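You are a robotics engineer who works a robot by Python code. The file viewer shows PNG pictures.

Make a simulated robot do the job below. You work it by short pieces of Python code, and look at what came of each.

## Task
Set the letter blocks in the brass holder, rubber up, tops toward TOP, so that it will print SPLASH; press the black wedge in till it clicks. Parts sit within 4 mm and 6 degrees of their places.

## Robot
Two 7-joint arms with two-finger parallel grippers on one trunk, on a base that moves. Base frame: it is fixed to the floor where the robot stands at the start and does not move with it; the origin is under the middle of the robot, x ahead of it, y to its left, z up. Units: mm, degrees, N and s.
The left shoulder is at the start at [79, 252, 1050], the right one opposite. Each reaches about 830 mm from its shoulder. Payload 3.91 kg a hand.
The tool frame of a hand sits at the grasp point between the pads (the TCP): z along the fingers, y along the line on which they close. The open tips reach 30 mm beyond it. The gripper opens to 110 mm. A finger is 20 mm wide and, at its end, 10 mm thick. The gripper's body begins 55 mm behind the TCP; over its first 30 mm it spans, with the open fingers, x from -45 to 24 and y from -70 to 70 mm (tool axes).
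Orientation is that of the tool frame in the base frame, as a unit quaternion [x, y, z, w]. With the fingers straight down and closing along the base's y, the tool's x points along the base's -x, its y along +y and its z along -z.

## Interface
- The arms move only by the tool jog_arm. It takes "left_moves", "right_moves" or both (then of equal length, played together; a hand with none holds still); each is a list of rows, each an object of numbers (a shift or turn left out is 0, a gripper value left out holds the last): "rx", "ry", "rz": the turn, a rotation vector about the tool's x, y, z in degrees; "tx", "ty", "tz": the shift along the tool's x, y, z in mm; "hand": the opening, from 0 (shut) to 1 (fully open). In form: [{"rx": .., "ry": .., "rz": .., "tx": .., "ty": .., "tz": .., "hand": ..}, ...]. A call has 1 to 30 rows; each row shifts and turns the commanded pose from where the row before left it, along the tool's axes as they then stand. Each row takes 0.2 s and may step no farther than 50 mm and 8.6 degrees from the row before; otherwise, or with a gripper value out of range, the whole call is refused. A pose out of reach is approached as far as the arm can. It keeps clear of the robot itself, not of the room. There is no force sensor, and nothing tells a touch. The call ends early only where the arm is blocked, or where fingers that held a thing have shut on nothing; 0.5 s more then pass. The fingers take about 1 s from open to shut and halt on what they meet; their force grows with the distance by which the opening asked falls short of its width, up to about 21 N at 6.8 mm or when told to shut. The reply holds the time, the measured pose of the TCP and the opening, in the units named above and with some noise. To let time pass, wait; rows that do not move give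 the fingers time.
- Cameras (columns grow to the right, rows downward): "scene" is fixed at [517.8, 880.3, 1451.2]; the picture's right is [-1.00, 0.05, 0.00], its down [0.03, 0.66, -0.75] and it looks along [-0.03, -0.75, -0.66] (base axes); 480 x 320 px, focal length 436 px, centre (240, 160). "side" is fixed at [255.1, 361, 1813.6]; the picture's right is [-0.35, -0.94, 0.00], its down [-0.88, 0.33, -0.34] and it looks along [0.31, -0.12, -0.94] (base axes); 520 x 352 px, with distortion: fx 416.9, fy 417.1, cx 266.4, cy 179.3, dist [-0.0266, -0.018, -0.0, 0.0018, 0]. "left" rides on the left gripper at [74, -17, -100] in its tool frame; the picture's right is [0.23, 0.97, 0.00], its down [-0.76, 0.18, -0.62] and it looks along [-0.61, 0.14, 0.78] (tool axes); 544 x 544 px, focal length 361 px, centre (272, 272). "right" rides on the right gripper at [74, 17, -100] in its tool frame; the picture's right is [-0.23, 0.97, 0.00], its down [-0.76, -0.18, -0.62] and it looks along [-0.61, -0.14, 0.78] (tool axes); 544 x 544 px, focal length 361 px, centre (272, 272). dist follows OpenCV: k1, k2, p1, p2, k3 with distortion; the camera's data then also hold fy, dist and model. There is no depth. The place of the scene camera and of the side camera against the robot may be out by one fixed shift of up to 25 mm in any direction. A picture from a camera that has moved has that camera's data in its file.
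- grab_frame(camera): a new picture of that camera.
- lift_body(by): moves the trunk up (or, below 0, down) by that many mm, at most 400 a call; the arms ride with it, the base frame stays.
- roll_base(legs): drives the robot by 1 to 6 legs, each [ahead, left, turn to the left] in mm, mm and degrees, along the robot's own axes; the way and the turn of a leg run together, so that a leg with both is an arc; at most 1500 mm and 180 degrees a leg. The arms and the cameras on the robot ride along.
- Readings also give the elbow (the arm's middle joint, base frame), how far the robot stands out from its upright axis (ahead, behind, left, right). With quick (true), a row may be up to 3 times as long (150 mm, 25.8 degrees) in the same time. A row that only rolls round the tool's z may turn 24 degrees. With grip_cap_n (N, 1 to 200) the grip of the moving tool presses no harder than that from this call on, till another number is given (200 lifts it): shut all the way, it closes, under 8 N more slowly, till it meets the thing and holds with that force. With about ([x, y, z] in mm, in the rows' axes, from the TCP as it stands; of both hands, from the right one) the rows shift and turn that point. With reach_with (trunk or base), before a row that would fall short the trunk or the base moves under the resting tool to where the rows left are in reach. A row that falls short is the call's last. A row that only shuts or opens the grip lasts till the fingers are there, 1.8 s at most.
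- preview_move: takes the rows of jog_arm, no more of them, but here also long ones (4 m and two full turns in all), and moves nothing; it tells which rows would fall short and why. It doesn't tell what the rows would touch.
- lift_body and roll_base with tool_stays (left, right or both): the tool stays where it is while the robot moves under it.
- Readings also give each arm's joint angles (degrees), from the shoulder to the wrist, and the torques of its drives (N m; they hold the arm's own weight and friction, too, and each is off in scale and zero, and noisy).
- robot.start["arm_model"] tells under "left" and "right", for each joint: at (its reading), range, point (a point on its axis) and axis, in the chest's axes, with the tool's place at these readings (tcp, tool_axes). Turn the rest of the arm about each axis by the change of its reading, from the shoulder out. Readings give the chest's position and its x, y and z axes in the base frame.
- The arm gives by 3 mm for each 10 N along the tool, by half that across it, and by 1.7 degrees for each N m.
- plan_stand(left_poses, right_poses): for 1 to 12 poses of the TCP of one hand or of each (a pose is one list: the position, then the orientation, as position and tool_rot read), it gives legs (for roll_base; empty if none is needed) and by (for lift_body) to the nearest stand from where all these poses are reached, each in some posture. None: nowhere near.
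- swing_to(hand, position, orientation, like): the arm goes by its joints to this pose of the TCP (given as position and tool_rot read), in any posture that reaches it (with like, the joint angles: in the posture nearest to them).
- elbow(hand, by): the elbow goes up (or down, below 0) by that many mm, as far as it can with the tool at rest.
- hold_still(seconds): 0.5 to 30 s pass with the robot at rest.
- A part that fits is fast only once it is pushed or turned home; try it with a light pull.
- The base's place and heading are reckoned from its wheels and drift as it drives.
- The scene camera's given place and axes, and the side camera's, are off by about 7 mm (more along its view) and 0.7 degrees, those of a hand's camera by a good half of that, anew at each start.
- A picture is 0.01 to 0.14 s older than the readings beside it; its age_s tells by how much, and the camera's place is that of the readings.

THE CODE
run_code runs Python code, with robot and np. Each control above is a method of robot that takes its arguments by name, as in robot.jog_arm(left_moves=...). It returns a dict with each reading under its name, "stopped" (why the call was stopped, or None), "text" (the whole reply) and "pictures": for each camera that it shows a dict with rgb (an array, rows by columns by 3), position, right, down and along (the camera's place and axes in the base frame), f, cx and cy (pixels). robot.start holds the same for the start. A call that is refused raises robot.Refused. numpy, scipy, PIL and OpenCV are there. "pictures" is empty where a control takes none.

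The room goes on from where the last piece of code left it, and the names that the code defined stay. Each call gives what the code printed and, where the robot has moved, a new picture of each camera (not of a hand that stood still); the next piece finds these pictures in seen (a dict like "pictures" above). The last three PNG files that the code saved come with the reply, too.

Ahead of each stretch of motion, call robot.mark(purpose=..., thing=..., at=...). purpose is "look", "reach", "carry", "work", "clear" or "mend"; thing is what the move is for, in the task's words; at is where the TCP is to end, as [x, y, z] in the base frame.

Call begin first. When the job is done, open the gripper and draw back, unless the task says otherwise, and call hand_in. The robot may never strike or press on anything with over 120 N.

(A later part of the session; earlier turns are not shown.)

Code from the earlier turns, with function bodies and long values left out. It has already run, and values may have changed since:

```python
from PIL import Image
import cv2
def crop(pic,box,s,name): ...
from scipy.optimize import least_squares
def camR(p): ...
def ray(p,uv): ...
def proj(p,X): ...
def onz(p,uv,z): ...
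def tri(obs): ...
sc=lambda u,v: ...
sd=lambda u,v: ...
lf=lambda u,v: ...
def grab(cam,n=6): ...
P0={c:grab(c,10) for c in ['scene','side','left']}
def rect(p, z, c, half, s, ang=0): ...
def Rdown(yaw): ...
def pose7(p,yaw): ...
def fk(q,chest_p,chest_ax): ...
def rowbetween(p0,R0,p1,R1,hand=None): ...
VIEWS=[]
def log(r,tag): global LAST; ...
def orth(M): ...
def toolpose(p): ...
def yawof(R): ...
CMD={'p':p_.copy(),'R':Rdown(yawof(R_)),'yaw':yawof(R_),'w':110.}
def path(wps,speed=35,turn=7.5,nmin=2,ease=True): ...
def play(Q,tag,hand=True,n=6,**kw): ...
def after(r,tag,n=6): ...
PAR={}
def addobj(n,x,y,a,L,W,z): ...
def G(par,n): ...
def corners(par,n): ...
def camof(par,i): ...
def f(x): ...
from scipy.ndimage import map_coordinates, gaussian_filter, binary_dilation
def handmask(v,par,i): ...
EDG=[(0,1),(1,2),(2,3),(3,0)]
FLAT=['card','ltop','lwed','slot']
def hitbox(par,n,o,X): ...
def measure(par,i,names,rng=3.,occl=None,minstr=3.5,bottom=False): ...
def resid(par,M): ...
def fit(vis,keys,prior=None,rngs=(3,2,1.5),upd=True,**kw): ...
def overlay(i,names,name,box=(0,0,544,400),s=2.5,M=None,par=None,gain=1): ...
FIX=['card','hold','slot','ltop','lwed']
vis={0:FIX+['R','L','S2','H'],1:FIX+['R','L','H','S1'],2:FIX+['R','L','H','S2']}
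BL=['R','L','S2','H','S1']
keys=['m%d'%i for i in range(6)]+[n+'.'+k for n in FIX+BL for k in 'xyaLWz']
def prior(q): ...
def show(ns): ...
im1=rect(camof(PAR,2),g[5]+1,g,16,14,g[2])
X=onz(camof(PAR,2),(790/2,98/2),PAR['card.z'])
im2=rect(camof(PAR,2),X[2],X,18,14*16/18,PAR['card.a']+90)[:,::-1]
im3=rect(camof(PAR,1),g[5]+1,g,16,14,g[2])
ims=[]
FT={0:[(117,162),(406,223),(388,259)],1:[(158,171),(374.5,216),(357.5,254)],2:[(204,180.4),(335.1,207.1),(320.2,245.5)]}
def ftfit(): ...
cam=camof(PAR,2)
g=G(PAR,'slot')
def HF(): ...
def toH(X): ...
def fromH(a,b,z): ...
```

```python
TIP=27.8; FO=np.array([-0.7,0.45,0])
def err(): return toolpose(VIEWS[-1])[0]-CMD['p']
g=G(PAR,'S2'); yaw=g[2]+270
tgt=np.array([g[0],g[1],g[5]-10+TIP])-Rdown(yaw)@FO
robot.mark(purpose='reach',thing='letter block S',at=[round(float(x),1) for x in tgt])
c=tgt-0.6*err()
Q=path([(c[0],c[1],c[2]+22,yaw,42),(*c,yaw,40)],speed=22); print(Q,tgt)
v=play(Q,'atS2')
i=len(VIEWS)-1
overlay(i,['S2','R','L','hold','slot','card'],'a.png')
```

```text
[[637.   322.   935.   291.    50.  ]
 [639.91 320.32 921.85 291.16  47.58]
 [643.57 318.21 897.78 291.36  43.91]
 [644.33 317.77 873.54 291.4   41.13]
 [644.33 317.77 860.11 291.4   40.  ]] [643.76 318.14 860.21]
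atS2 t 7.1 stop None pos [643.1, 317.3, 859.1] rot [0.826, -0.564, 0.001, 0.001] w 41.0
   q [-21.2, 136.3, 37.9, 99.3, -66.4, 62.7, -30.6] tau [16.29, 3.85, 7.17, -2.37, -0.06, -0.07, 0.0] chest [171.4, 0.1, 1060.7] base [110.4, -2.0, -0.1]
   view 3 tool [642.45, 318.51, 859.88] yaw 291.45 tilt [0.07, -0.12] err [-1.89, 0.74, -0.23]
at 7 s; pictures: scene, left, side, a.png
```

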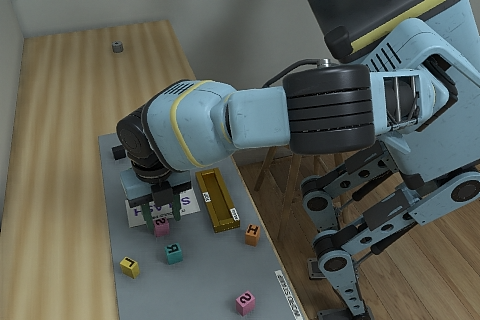

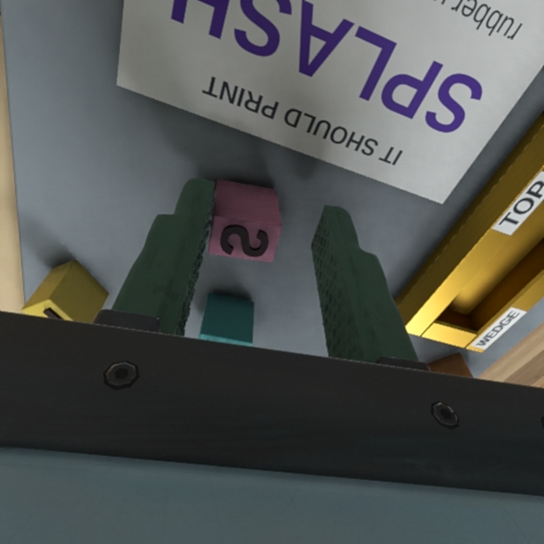

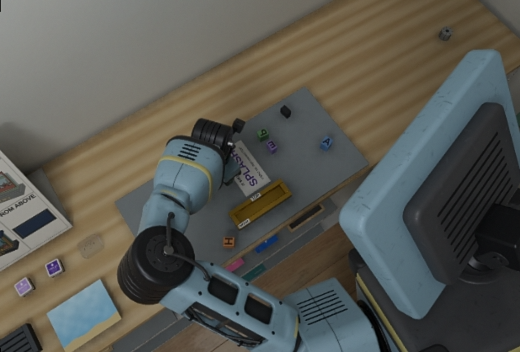

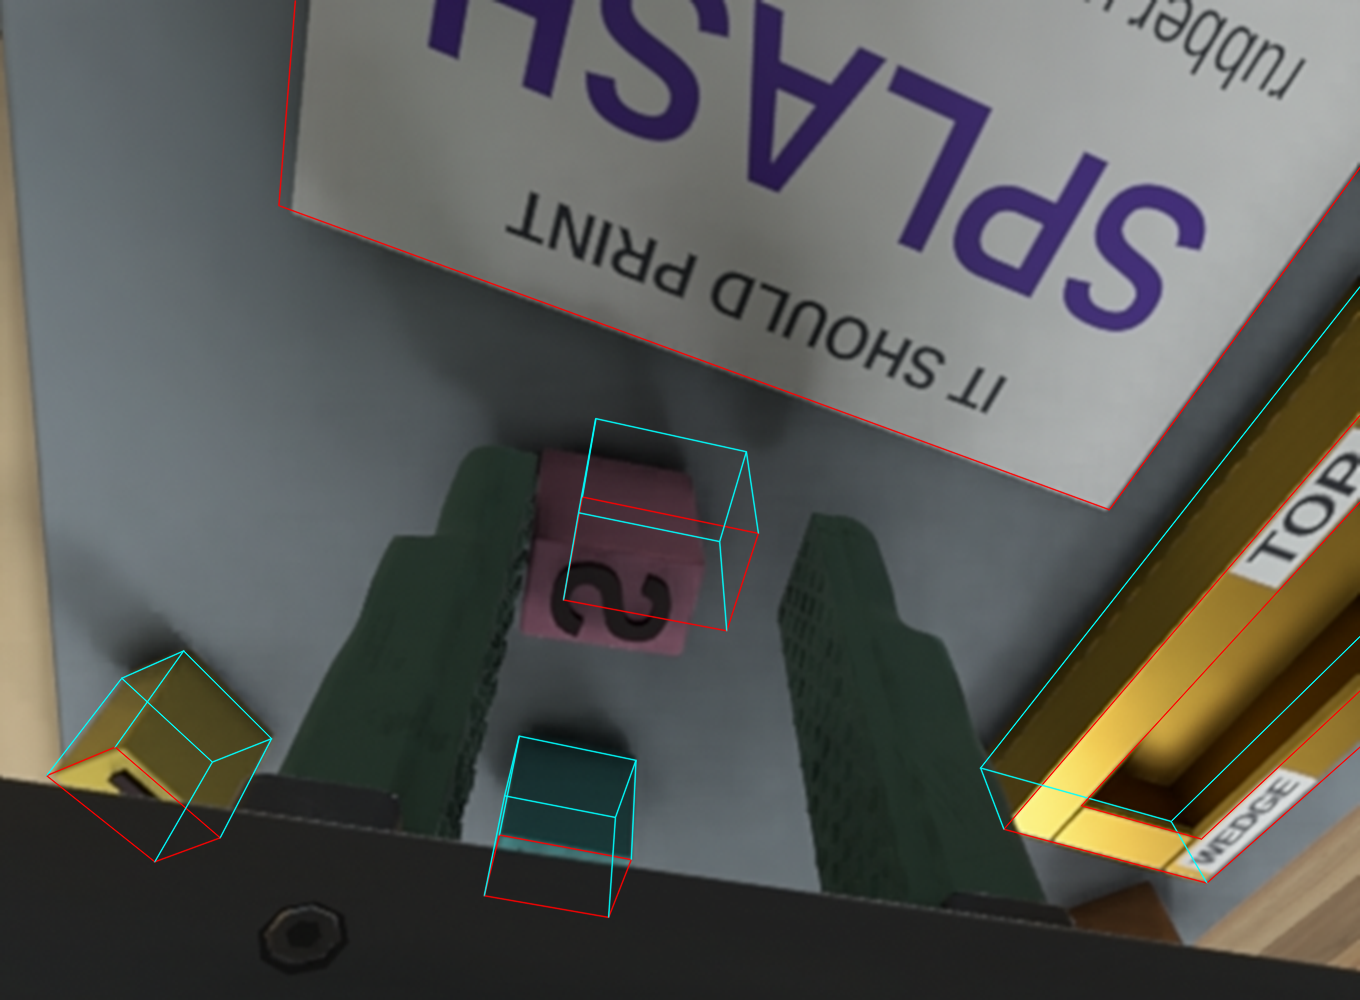

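```python
def initcorners(i,n,obs,free='xya'):
    cam=camof(PAR,i); keys=[n+'.'+k for k in free]
    def f(x):
        q=dict(PAR);q.update(zip(keys,x)); Cn=corners(q,n)
        return np.ravel([proj(cam,Cn[j])[0]-uv for j,uv in obs.items()])
    s=least_squares(f,[PAR[k] for k in keys]); PAR.update(zip(keys,s.x)); print(n,s.x,s.fun)
addobj('S2b',*G(PAR,'S2'))
initcorners(3,'S2b',{0:np.array([531,538])/2.5,3:np.array([705,563])/2.5,2:np.array([682,657])/2.5,1:np.array([520,633])/2.5,4:np.array([541,449])/2.5,7:np.array([691,472])/2.5})
for j in range(6): PAR['v3.%d'%j]=0.
vis[3]=FIX+['R','L','S2b']
BL=['R','L','S2','H','S1','S2b']
def vkeys(I): return ['v%d.%d'%(i,j) for i in I for j in range(6)]
def vprior(q,I): return [q['v%d.%d'%(i,j)]/(0.3 if j<3 else 0.05) for i in I for j in range(6)]
keys=['m0','m1','m3','m4','m5']+[n+'.'+k for n in FIX+BL for k in 'xyaLWz']+vkeys(vis)
par,M=fit(vis,keys,lambda q:np.r_[prior(q),vprior(q,vis),(q['S2b.W']-q['S2.W'])*10],rngs=(5,3,2,1.5))
show(FIX+BL); PAR['zmat']=PAR['card.z']-0.4
for i in vis: print(i,np.array([PAR[k] for k in vkeys([i])]))
ftfit()
overlay(3,vis[3],'a.png')
s2=grab('scene',4)
Image.fromarray(np.hstack([np.array(Image.fromarray(p['rgb']).crop((110,170,230,290)).resize((720,720),Image.LANCZOS)) for p in (P0['scene'],s2)])).save('b.png')
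```

```text
S2b [646.5  327.41  25.09] [-2.02 -1.17 -1.58 -1.21 -0.32 -0.92 -0.34  0.23  2.43  1.68  2.49  1.62]
n 1787 median |r| 0.12
mount [-4.56  2.53  3.18 -0.44  0.02 -0.02]
card [652.39 259.17  14.49 140.08  75.15 813.37]
hold [542.3  252.89  14.52  50.92 157.4  831.17]
slot [542.12 253.33  14.53  29.37 134.16 822.  ]
ltop [561.8  257.72  14.12  10.4   26.25 831.42]
lwed [507.33 307.98  14.35  10.51  33.1  831.34]
R [620.41 389.12 198.64  25.67  18.77 840.85]
L [693.58 414.68 -30.68  25.65  16.34 840.85]
S2 [643.2  318.59  21.35  25.74  17.59 840.86]
H [476.8  355.52  68.48  25.69  20.76 840.89]
S1 [499.26 493.08  36.34  25.67  16.27 840.85]
S2b [646.3  327.58  24.21  25.66  17.55 840.84]
0 [-0.03 -0.2   0.03 -0.03 -0.   -0.02]
1 [-0.05  0.34 -0.07  0.04  0.04 -0.02]
2 [-0.2   0.3  -0.18  0.01 -0.02  0.03]
3 [ 0.28 -0.44  0.22 -0.01 -0.01  0.01]
xn xf y z dw [ 9.4  -9.43  0.16 27.83  1.46] [-0.22 -0.42  0.19  0.44 -0.32 -0.1   0.22 -0.47  0.1   0.5  -0.15 -0.54  0.39 -0.23 -0.17  0.55 -0.1   0.35  0.73]
at 7 s; pictures: a.png, b.png
```

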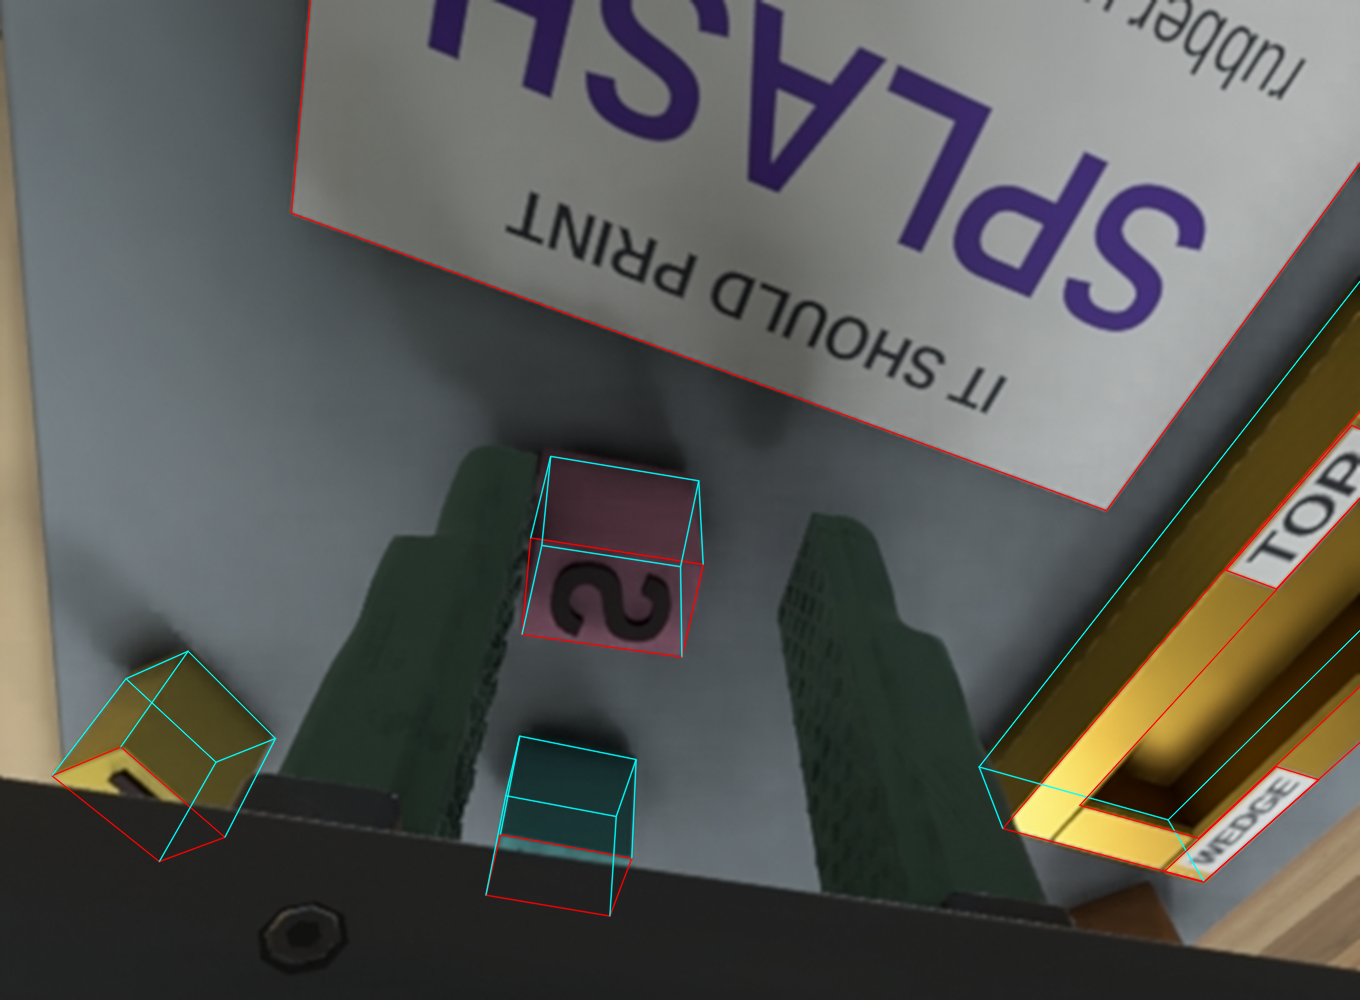

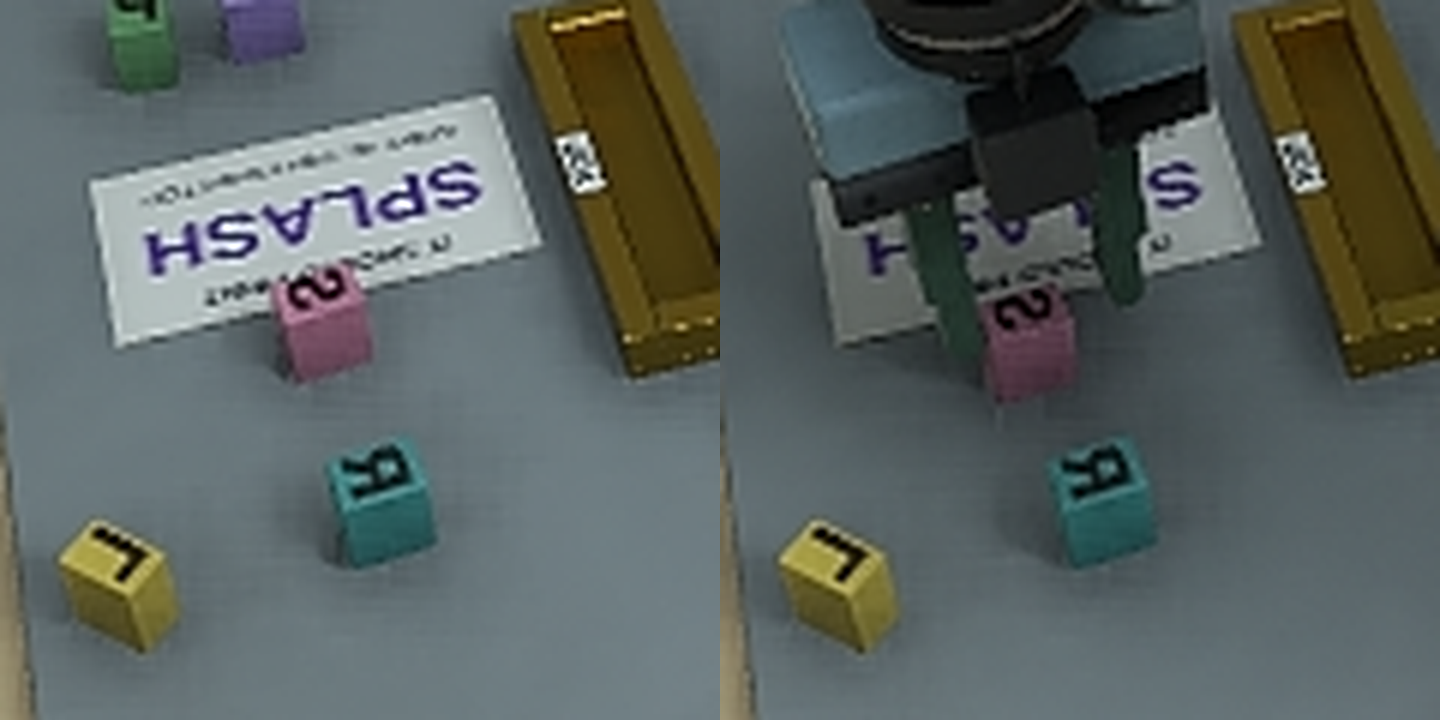

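```python
FO=np.array([0,0.15,0])
yaw=294.5; tgt=np.array([647.4,327.2,840.85-10+TIP])
robot.mark(purpose='mend',thing='letter block S',at=[round(float(x),1) for x in tgt])
c=tgt-err()*0.9
Q=path([(*c,yaw,40)],speed=6); 
v=play(Q,'atS2b'); i=len(VIEWS)-1
addobj('S2c',*G(PAR,'S2b'))
par,M=fit({i:['S2c']},['S2c.'+k for k in 'xya'],rngs=(5,3,2,1.5),bottom=True); show(['S2c'])
overlay(i,['S2c','R','L','hold','slot','card'],'a.png')
```

```text
atS2b t 7.8 stop None pos [648.6, 326.8, 858.3] rot [0.841, -0.542, 0.001, 0.001] w 40.7
   q [-21.5, 136.0, 37.3, 97.7, -65.9, 62.8, -29.5] tau [15.73, 3.83, 7.18, -2.94, 0.04, -0.1, 0.0] chest [171.3, 0.2, 1060.7] base [110.4, -2.0, -0.1]
   view 4 tool [648.16, 328.24, 858.63] yaw 294.46 tilt [0.03, -0.14] err [-0.94, 1.7, -0.23]
n 27 median |r| 0.34
mount [-4.56  2.53  3.18 -0.44  0.02 -0.02]
S2c [647.87 328.08  25.91  25.66  17.55 840.84]
at 8 s; pictures: scene, left, side, a.png
```

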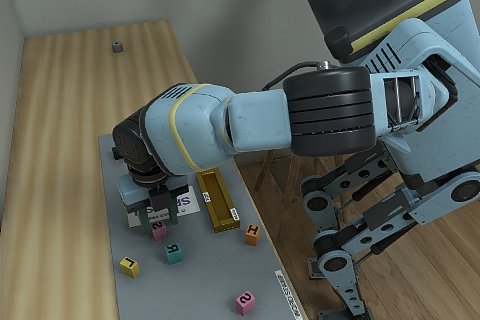

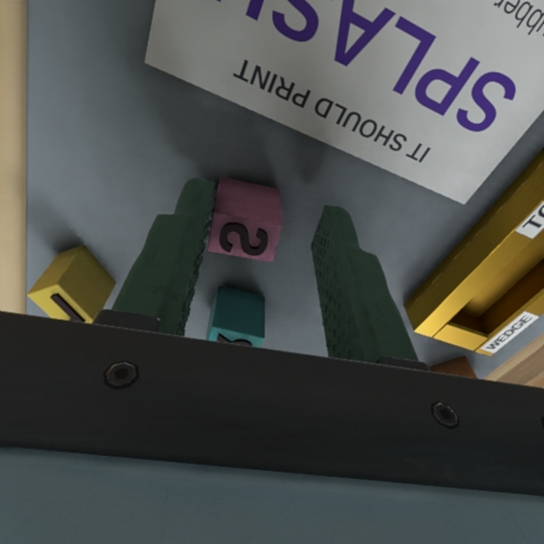

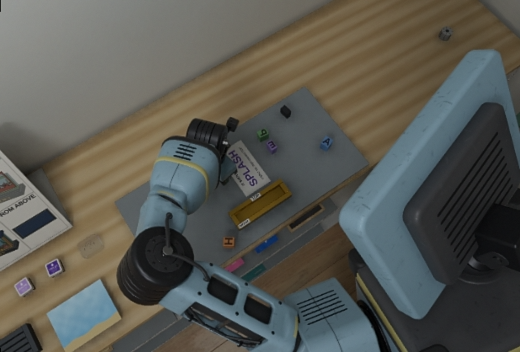

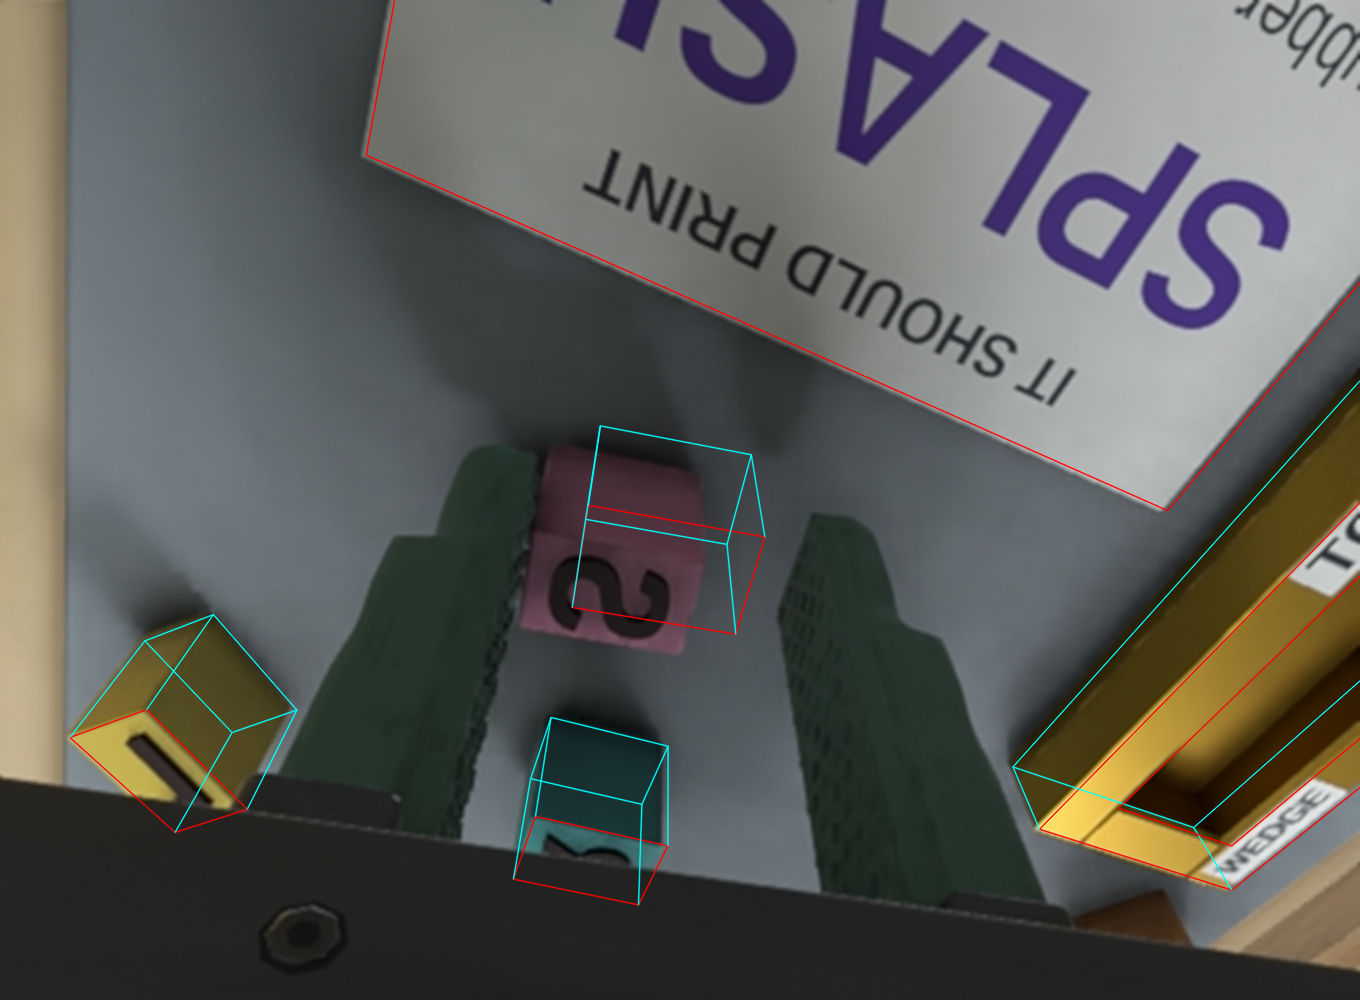

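```python
initcorners(4,'S2c',{0:np.array([531,529])/2.5,3:np.array([706,560])/2.5,2:np.array([682,656])/2.5,1:np.array([519,627])/2.5,4:np.array([550,445])/2.5,7:np.array([699,473])/2.5})
par,M=fit({4:['S2c']},['S2c.'+k for k in 'xya'],rngs=(3,2,1.5),bottom=True); show(['S2','S2b','S2c'])
p,R=camof(PAR,4)['tp']; g=G(PAR,'S2c'); print('in tool',R.T@(np.array([g[0],g[1],g[5]])-p))
v2=grab('left',4); print(np.abs(v2['rgb'].astype(float)-VIEWS[4]['rgb'])[170:270,200:290].mean(),np.abs(v2['rgb'].astype(float)-VIEWS[4]['rgb'])[170:270,400:490].mean())
print(LAST['text'])
overlay(4,['S2c'],'a.png',box=(160,150,380,320),s=6)
```

```text
S2c [652.41 336.15  25.78] [-0.2  -0.25 -0.17 -0.28 -0.36 -1.06 -0.08  0.04  0.28  0.7   0.62  0.84]
n 73 median |r| 0.36
mount [-4.56  2.53  3.18 -0.44  0.02 -0.02]
S2 [643.2  318.59  21.35  25.74  17.59 840.86]
S2b [646.3  327.58  24.21  25.66  17.55 840.84]
S2c [652.22 336.32  25.71  25.66  17.55 840.84]
in tool [-5.72 -7.05 17.77]
1.170925925925926 1.9605925925925927
time: 7.8
left_position: [648.6, 326.8, 858.3]
left_tool_rot: [0.841, -0.542, 0.001, 0.001]
left_gripper_width: 40.7
left_joint angles: [-21.5, 136.0, 37.3, 97.7, -65.9, 62.8, -29.5]
left_joint torques: [15.73, 3.83, 7.18, -2.94, 0.04, -0.1, 0.0]
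left_elbow: [405.5, 470.6, 1177.3]
right_position: [451.2, -329.0, 1076.8]
right_tool_rot: [0.0, 1.0, -0.001, 0.0]
right_gripper_width: 110.0
right_joint angles: [29.1, 119.1, 33.9, 125.0, -49.8, 94.3, -133.5]
right_joint torques: [7.32, 9.6, 5.13, -3.97, -0.06, 0.0, 0.07]
right_elbow: [225.3, -534.6, 1226.4]
left joints allow a turn about the tool's z of: [140.0, -210.0]
trunk travel left (down, up): [-312.0, 203.0]
robot x, y, heading: [110.4, -2.0, -0.1]
stands out: [610.0, 314.0, 551.0, 614.0]
chest position: [171.3, 0.2, 1060.7]
chest axes: [[0.8388, 0.0005, -0.5445], [-0.0006, 1.0, 0.0], [0.5445, 0.0003, 0.8388]]
at 8 s; pictures: a.png
```

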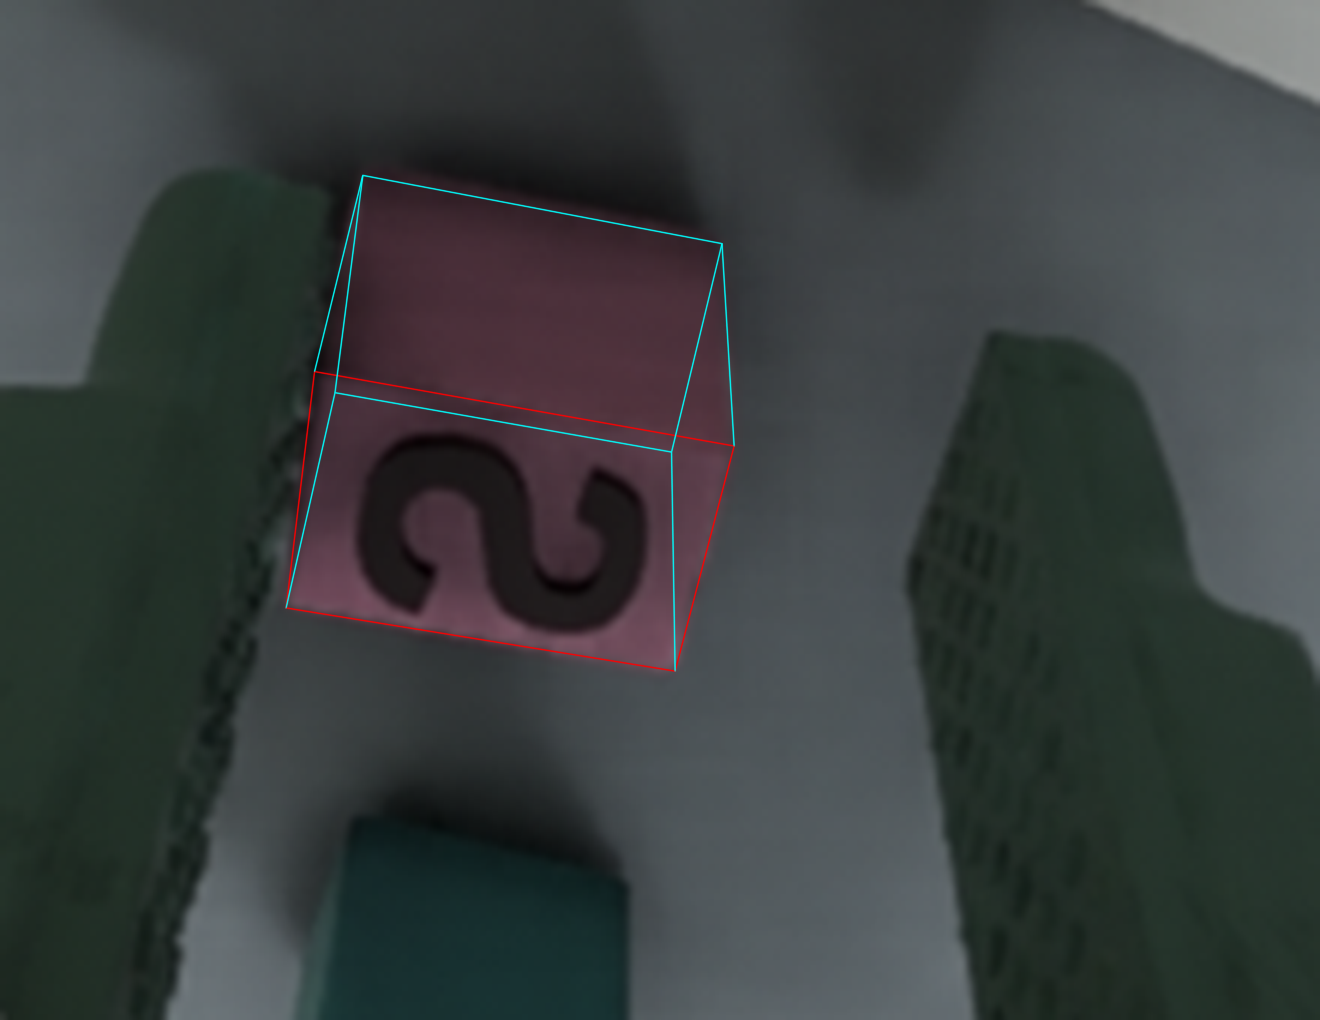

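```python
def intool(i,n):
    p,R=camof(PAR,i)['tp']; g=G(PAR,n); return R.T@(np.array([g[0],g[1],g[5]])-p), (g[2]+270-yawof(R)+90)%180-90
g=G(PAR,'S2c'); yaw=g[2]+270; tgt=np.array([g[0],g[1],840.85-10+TIP])
robot.mark(purpose='mend',thing='letter block S',at=[round(float(x),1) for x in tgt])
c=tgt-err()
v=play(path([(*c,yaw,33)],speed=6),'atS2c'); i=len(VIEWS)-1
addobj('S2d',*G(PAR,'S2c'))
par,M=fit({i:['S2d']},['S2d.'+k for k in 'xya'],rngs=(5,3,2,1.5),bottom=True); show(['S2d']); print(intool(i,'S2d'))
overlay(i,['S2d','R','L','hold','slot','card'],'a.png')
```

```text
atS2c t 8.5 stop None pos [651.8, 335.6, 858.2] rot [0.847, -0.532, 0.001, 0.002] w 32.8
   q [-21.5, 135.6, 37.1, 96.3, -65.5, 63.2, -29.9] tau [16.37, 3.98, 7.13, -2.63, -0.14, -0.04, -0.01] chest [171.4, 0.2, 1060.7] base [110.4, -2.0, -0.1]
   view 5 tool [653.29, 336.24, 859.95] yaw 295.87 tilt [-0.02, -0.16] err [0.13, 1.63, 1.07]
n 101 median |r| 0.43
mount [-4.56  2.53  3.18 -0.44  0.02 -0.02]
S2d [652.07 335.86  25.96  25.66  17.55 840.84]
(array([-0.24,  1.24, 19.11]), np.float64(0.08734464540026465))
at 8 s; pictures: scene, left, side, a.png
```

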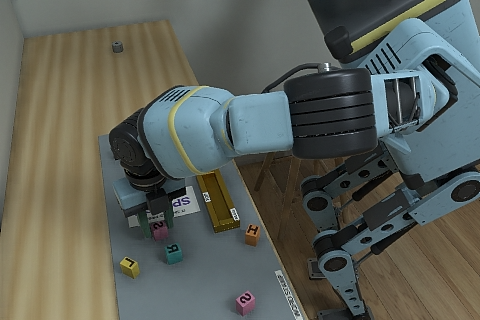

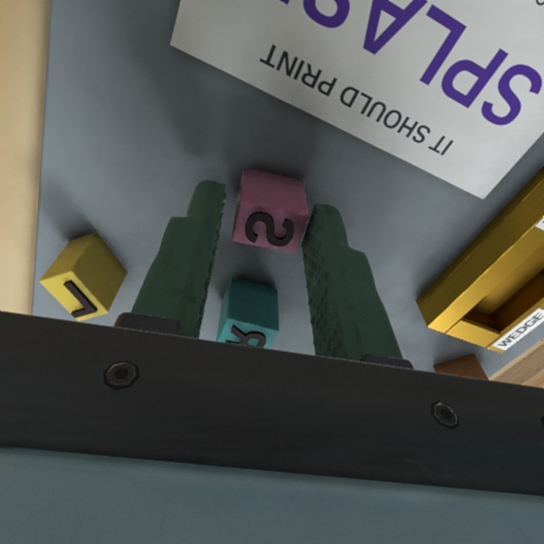

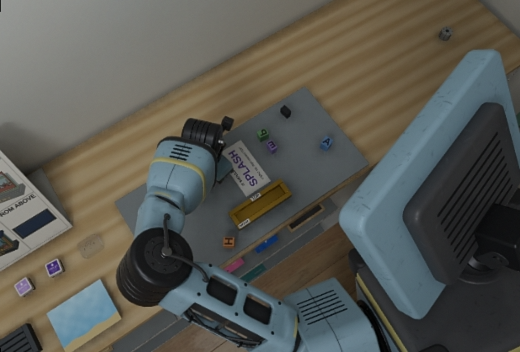

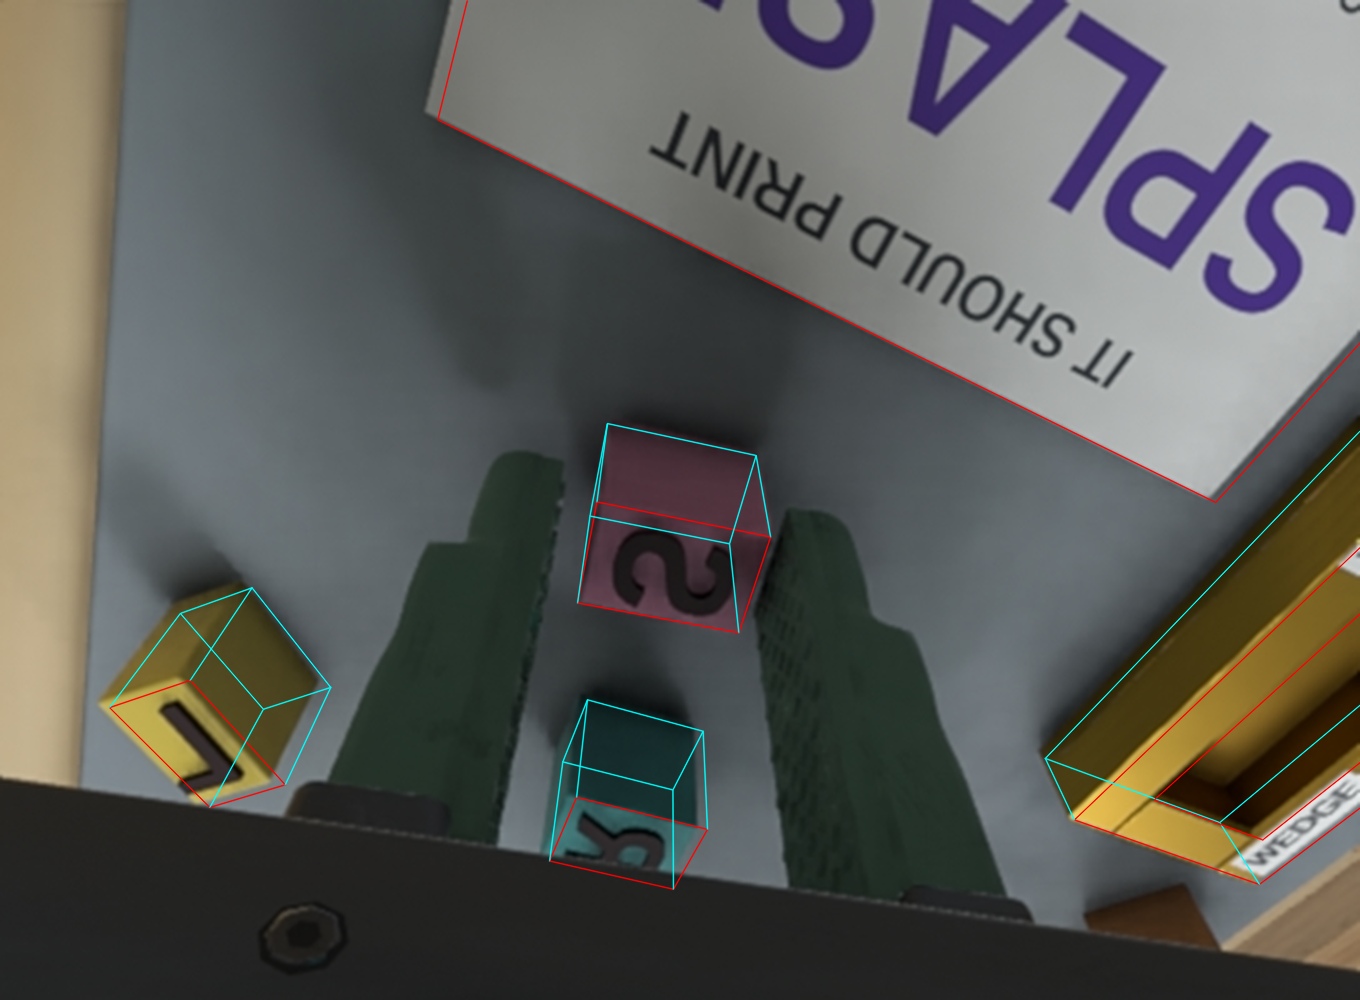

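```python
def grip(w,tag,**kw):
    r=robot.jog_arm(left_moves=[{'hand':w/110}],**kw); CMD['w']=w
    return after(r,tag)
robot.mark(purpose='reach',thing='letter block S',at=[round(float(x),1) for x in tgt])
v=grip(0,'gripS2'); print(LAST['text'][:300])
print(toolpose(LAST['pictures']['left'])[0] if 'left' in LAST['pictures'] else None)
def newview(i):
    for j in range(6): PAR.setdefault('v%d.%d'%(i,j),0.)
def vprior(q,I):
    r=[]
    for i in I:
        v=VIEWS[i]; d=np.array([q['v%d.%d'%(i,j)] for j in range(6)])
        if 'tp' not in v: v['tp']=toolpose(v)
        mid=(np.array(v['r']['left_position'])-v['tp'][0])/2
        r+=list((d[:3]-mid)/0.4)+list(d[3:]/0.08)
    return r
for i in range(7): newview(i)
vis[3]=FIX+['R','L'];vis[4]=FIX+['R','L'];vis[5]=FIX+['R','L','S2d'];vis[6]=FIX+['R','L']
BL=['R','L','S2','H','S1','S2d']
keys=['m0','m1','m3','m4','m5']+[n+'.'+k for n in FIX+BL for k in 'xyaLWz']+vkeys(vis)
import time;t0=time.time()
par,M=fit(vis,keys,lambda q:np.r_[prior(q),vprior(q,vis),(q['S2d.W']-q['S2.W'])*10],rngs=(5,2,1.5)); print(time.time()-t0)
show(FIX+BL); PAR['zmat']=PAR['card.z']-0.4
def vp(i):
    p,R=camof(PAR,i)['tp']; v=VIEWS[i]
    print(i,v['tag'],p,'yaw %.2f'%yawof(R),'tilt',np.degrees(R[:2,2]),'-cmd',(p-v['cmd']['p']) if 'cmd' in v else '', 'd',np.array([PAR[k] for k in vkeys([i])]))
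for i in vis: vp(i)
ftfit()
overlay(6,vis[5],'a.png')
```

```text
gripS2 t 9.0 stop None pos [651.7, 335.4, 858.1] rot [0.847, -0.532, 0.0, -0.003] w 25.0
   q [-21.4, 135.9, 36.9, 96.5, -65.8, 63.2, -29.5] tau [15.96, 4.82, 7.28, -2.98, -0.03, -0.03, -0.03] chest [171.4, 0.1, 1060.7] base [110.4, -2.0, -0.1]
   view 6 tool [651.91, 334.54, 859.92] yaw 295.99 tilt [0.06, 0.36] err [-1.25, -0.07, 1.04]
time: 9.0
left_position: [651.7, 335.4, 858.1]
left_tool_rot: [0.847, -0.532, 0.0, -0.003]
left_gripper_width: 25.0
left_joint angles: [-21.4, 135.9, 36.9, 96.5, -65.8, 63.2, -29.5]
left_joint torques: [15.96, 4.82, 7.28, -2.98, -0.03, -0.03, -0.03]
left_elbow: [406.3, 470.4, 1176.1]
right_position:
None
n 2781 median |r| 0.13
20.013134002685547
mount [-5.02  2.27  3.18 -0.41  0.03  0.01]
card [653.1  259.38  14.45 140.38  75.28 812.47]
hold [542.84 253.13  14.48  51.06 157.54 830.44]
slot [542.52 253.61  14.52  29.35 134.41 822.  ]
ltop [562.26 257.92  14.08  10.06  26.27 830.81]
lwed [507.79 308.3   14.05  10.28  33.09 830.62]
R [621.22 389.71 198.36  25.69  18.79 840.05]
L [694.57 415.28 -30.78  25.63  16.29 840.04]
S2 [643.92 318.95  21.31  25.77  17.62 840.06]
H [476.07 356.37  68.85  25.72  18.45 840.11]
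S1 [499.84 493.76  36.25  25.7   16.29 840.05]
S2d [651.05 335.83  25.79  25.75  17.59 840.06]
0 roll [ 364.75  261.44 1139.12] yaw 180.17 tilt [ 0.03 -0.06] -cmd  d [-0.54  0.64  0.1  -0.02 -0.01 -0.03]
1 way1 [ 490.68  289.72 1043.69] yaw 231.58 tilt [0.23 0.03] -cmd [-0.83  0.49 -0.56] d [-0.26  0.38 -0.41  0.08  0.04 -0.03]
2 hoverS2 [636.45 322.61 934.76] yaw 290.96 tilt [ 0.01 -0.06] -cmd [-0.55  0.61 -0.24] d [ 0.4  -0.01 -0.4  -0.01 -0.03  0.02]
3 atS2 [643.42 317.69 859.63] yaw 291.46 tilt [ 0.05 -0.1 ] -cmd [-0.91 -0.08 -0.48] d [ 0.97 -0.82 -0.26  0.02  0.02  0.  ]
4 atS2b [648.26 327.1  858.39] yaw 294.50 tilt [ 0.07 -0.14] -cmd [-0.83  0.57 -0.47] d [ 0.11 -1.14 -0.24  0.   -0.03  0.04]
5 atS2c [652.14 335.58 859.21] yaw 295.92 tilt [ 0.03 -0.17] -cmd [-1.02  0.97  0.34] d [-1.15 -0.66 -0.73 -0.01 -0.04  0.05]
6 gripS2 [651.88 335.41 859.13] yaw 295.93 tilt [0.05 0.34] -cmd [-1.28  0.8   0.25] d [-0.03  0.87 -0.79 -0.02  0.01 -0.06]
xn xf y z dw [ 8.94 -9.9  -0.19 27.86  1.46] [-0.21 -0.38  0.2   0.4  -0.3  -0.1   0.21 -0.45  0.1   0.47 -0.14 -0.54  0.37 -0.22 -0.19  0.53 -0.1   0.36  0.73]
at 9 s; pictures: scene, left, side, a.png
```

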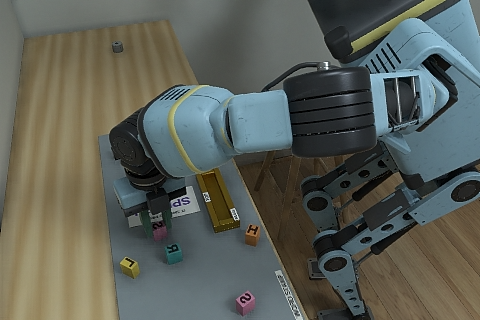

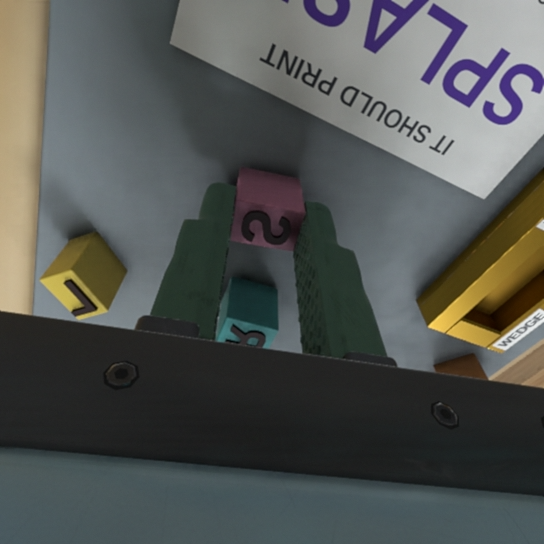

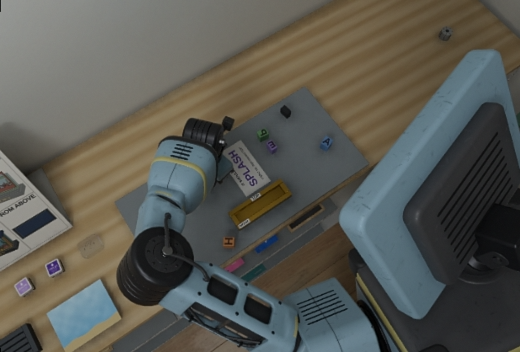

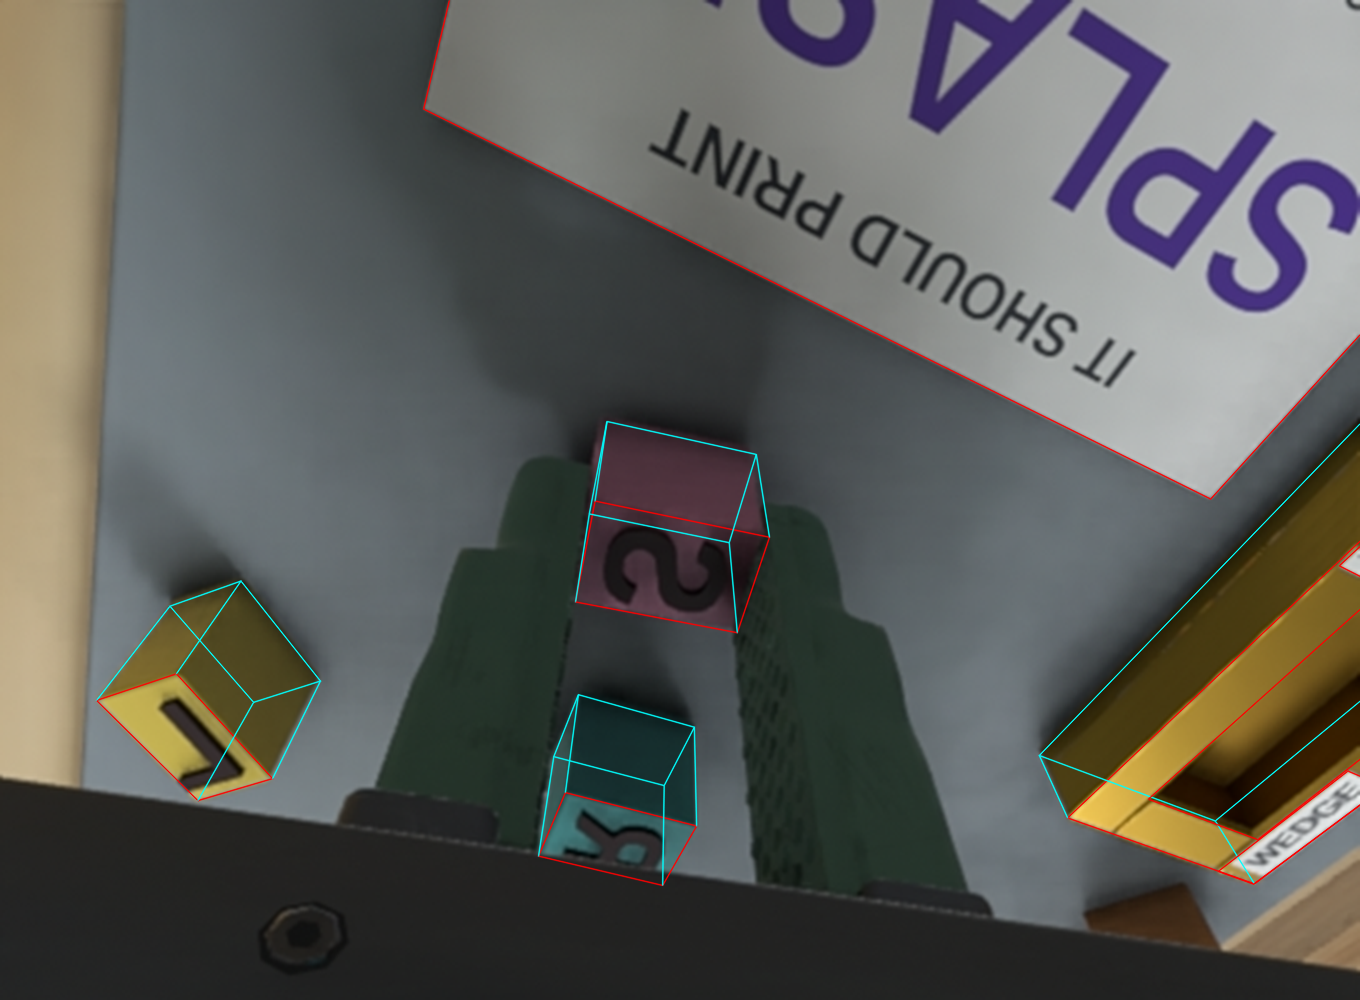

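```python
OFF=np.array([-0.9,0.5,-0.2])
HY=PAR['slot.a']+270
t=fromH(0,-56.3,884); c=t-OFF; p0=CMD['p']; y0=CMD['yaw']; y1=HY+180
def lerp(a,b,s): return np.array(a)*(1-s)+np.array(b)*s
wps=[(p0[0],p0[1],p0[2]+20,y0+2,0),(*lerp(p0,c,.25)[:2],903,lerp(y0,y1,.25),0),(*lerp(p0,c,.85)[:2],900,lerp(y0,y1,.85),0),(*c,y1,0)]
Q=path(wps,speed=22,turn=8.2); print(len(Q))
def prev(Q):
    rows=[];p,R=CMD['p'],CMD['R']
    for q in Q[1:]:
        R1=Rdown(q[3]); rows.append(rowbetween(p,R,q[:3],R1)); p,R=q[:3].copy(),R1
    t=robot.preview_move(left_moves=rows)['text']; print(t); return t.startswith('every row')
if prev(Q):
    robot.mark(purpose='carry',thing='letter block S',at=[round(float(x),1) for x in fromH(0,-56.5,863.5)])
    v=play(Q,'hover1'); i=len(VIEWS)-1
    overlay(i,FIX+['P','E','A','W'],'a.png')
```

```text
27
every row is in reach
hover1 t 14.6 stop None pos [555.6, 199.2, 883.9] rot [0.613, 0.79, 0.0, 0.002] w 25.0
   q [-19.0, 141.5, 48.2, 120.2, -70.8, 63.2, 170.5] tau [14.53, 2.45, 7.03, -2.4, 0.04, 0.06, -0.09] chest [169.6, -0.7, 1060.6] base [110.4, -2.0, -0.1]
   view 7 tool [554.1, 197.51, 884.57] yaw 104.35 tilt [0.29, -0.08] err [-3.43, -1.09, 0.37]
at 15 s; pictures: scene, left, side, a.png
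```

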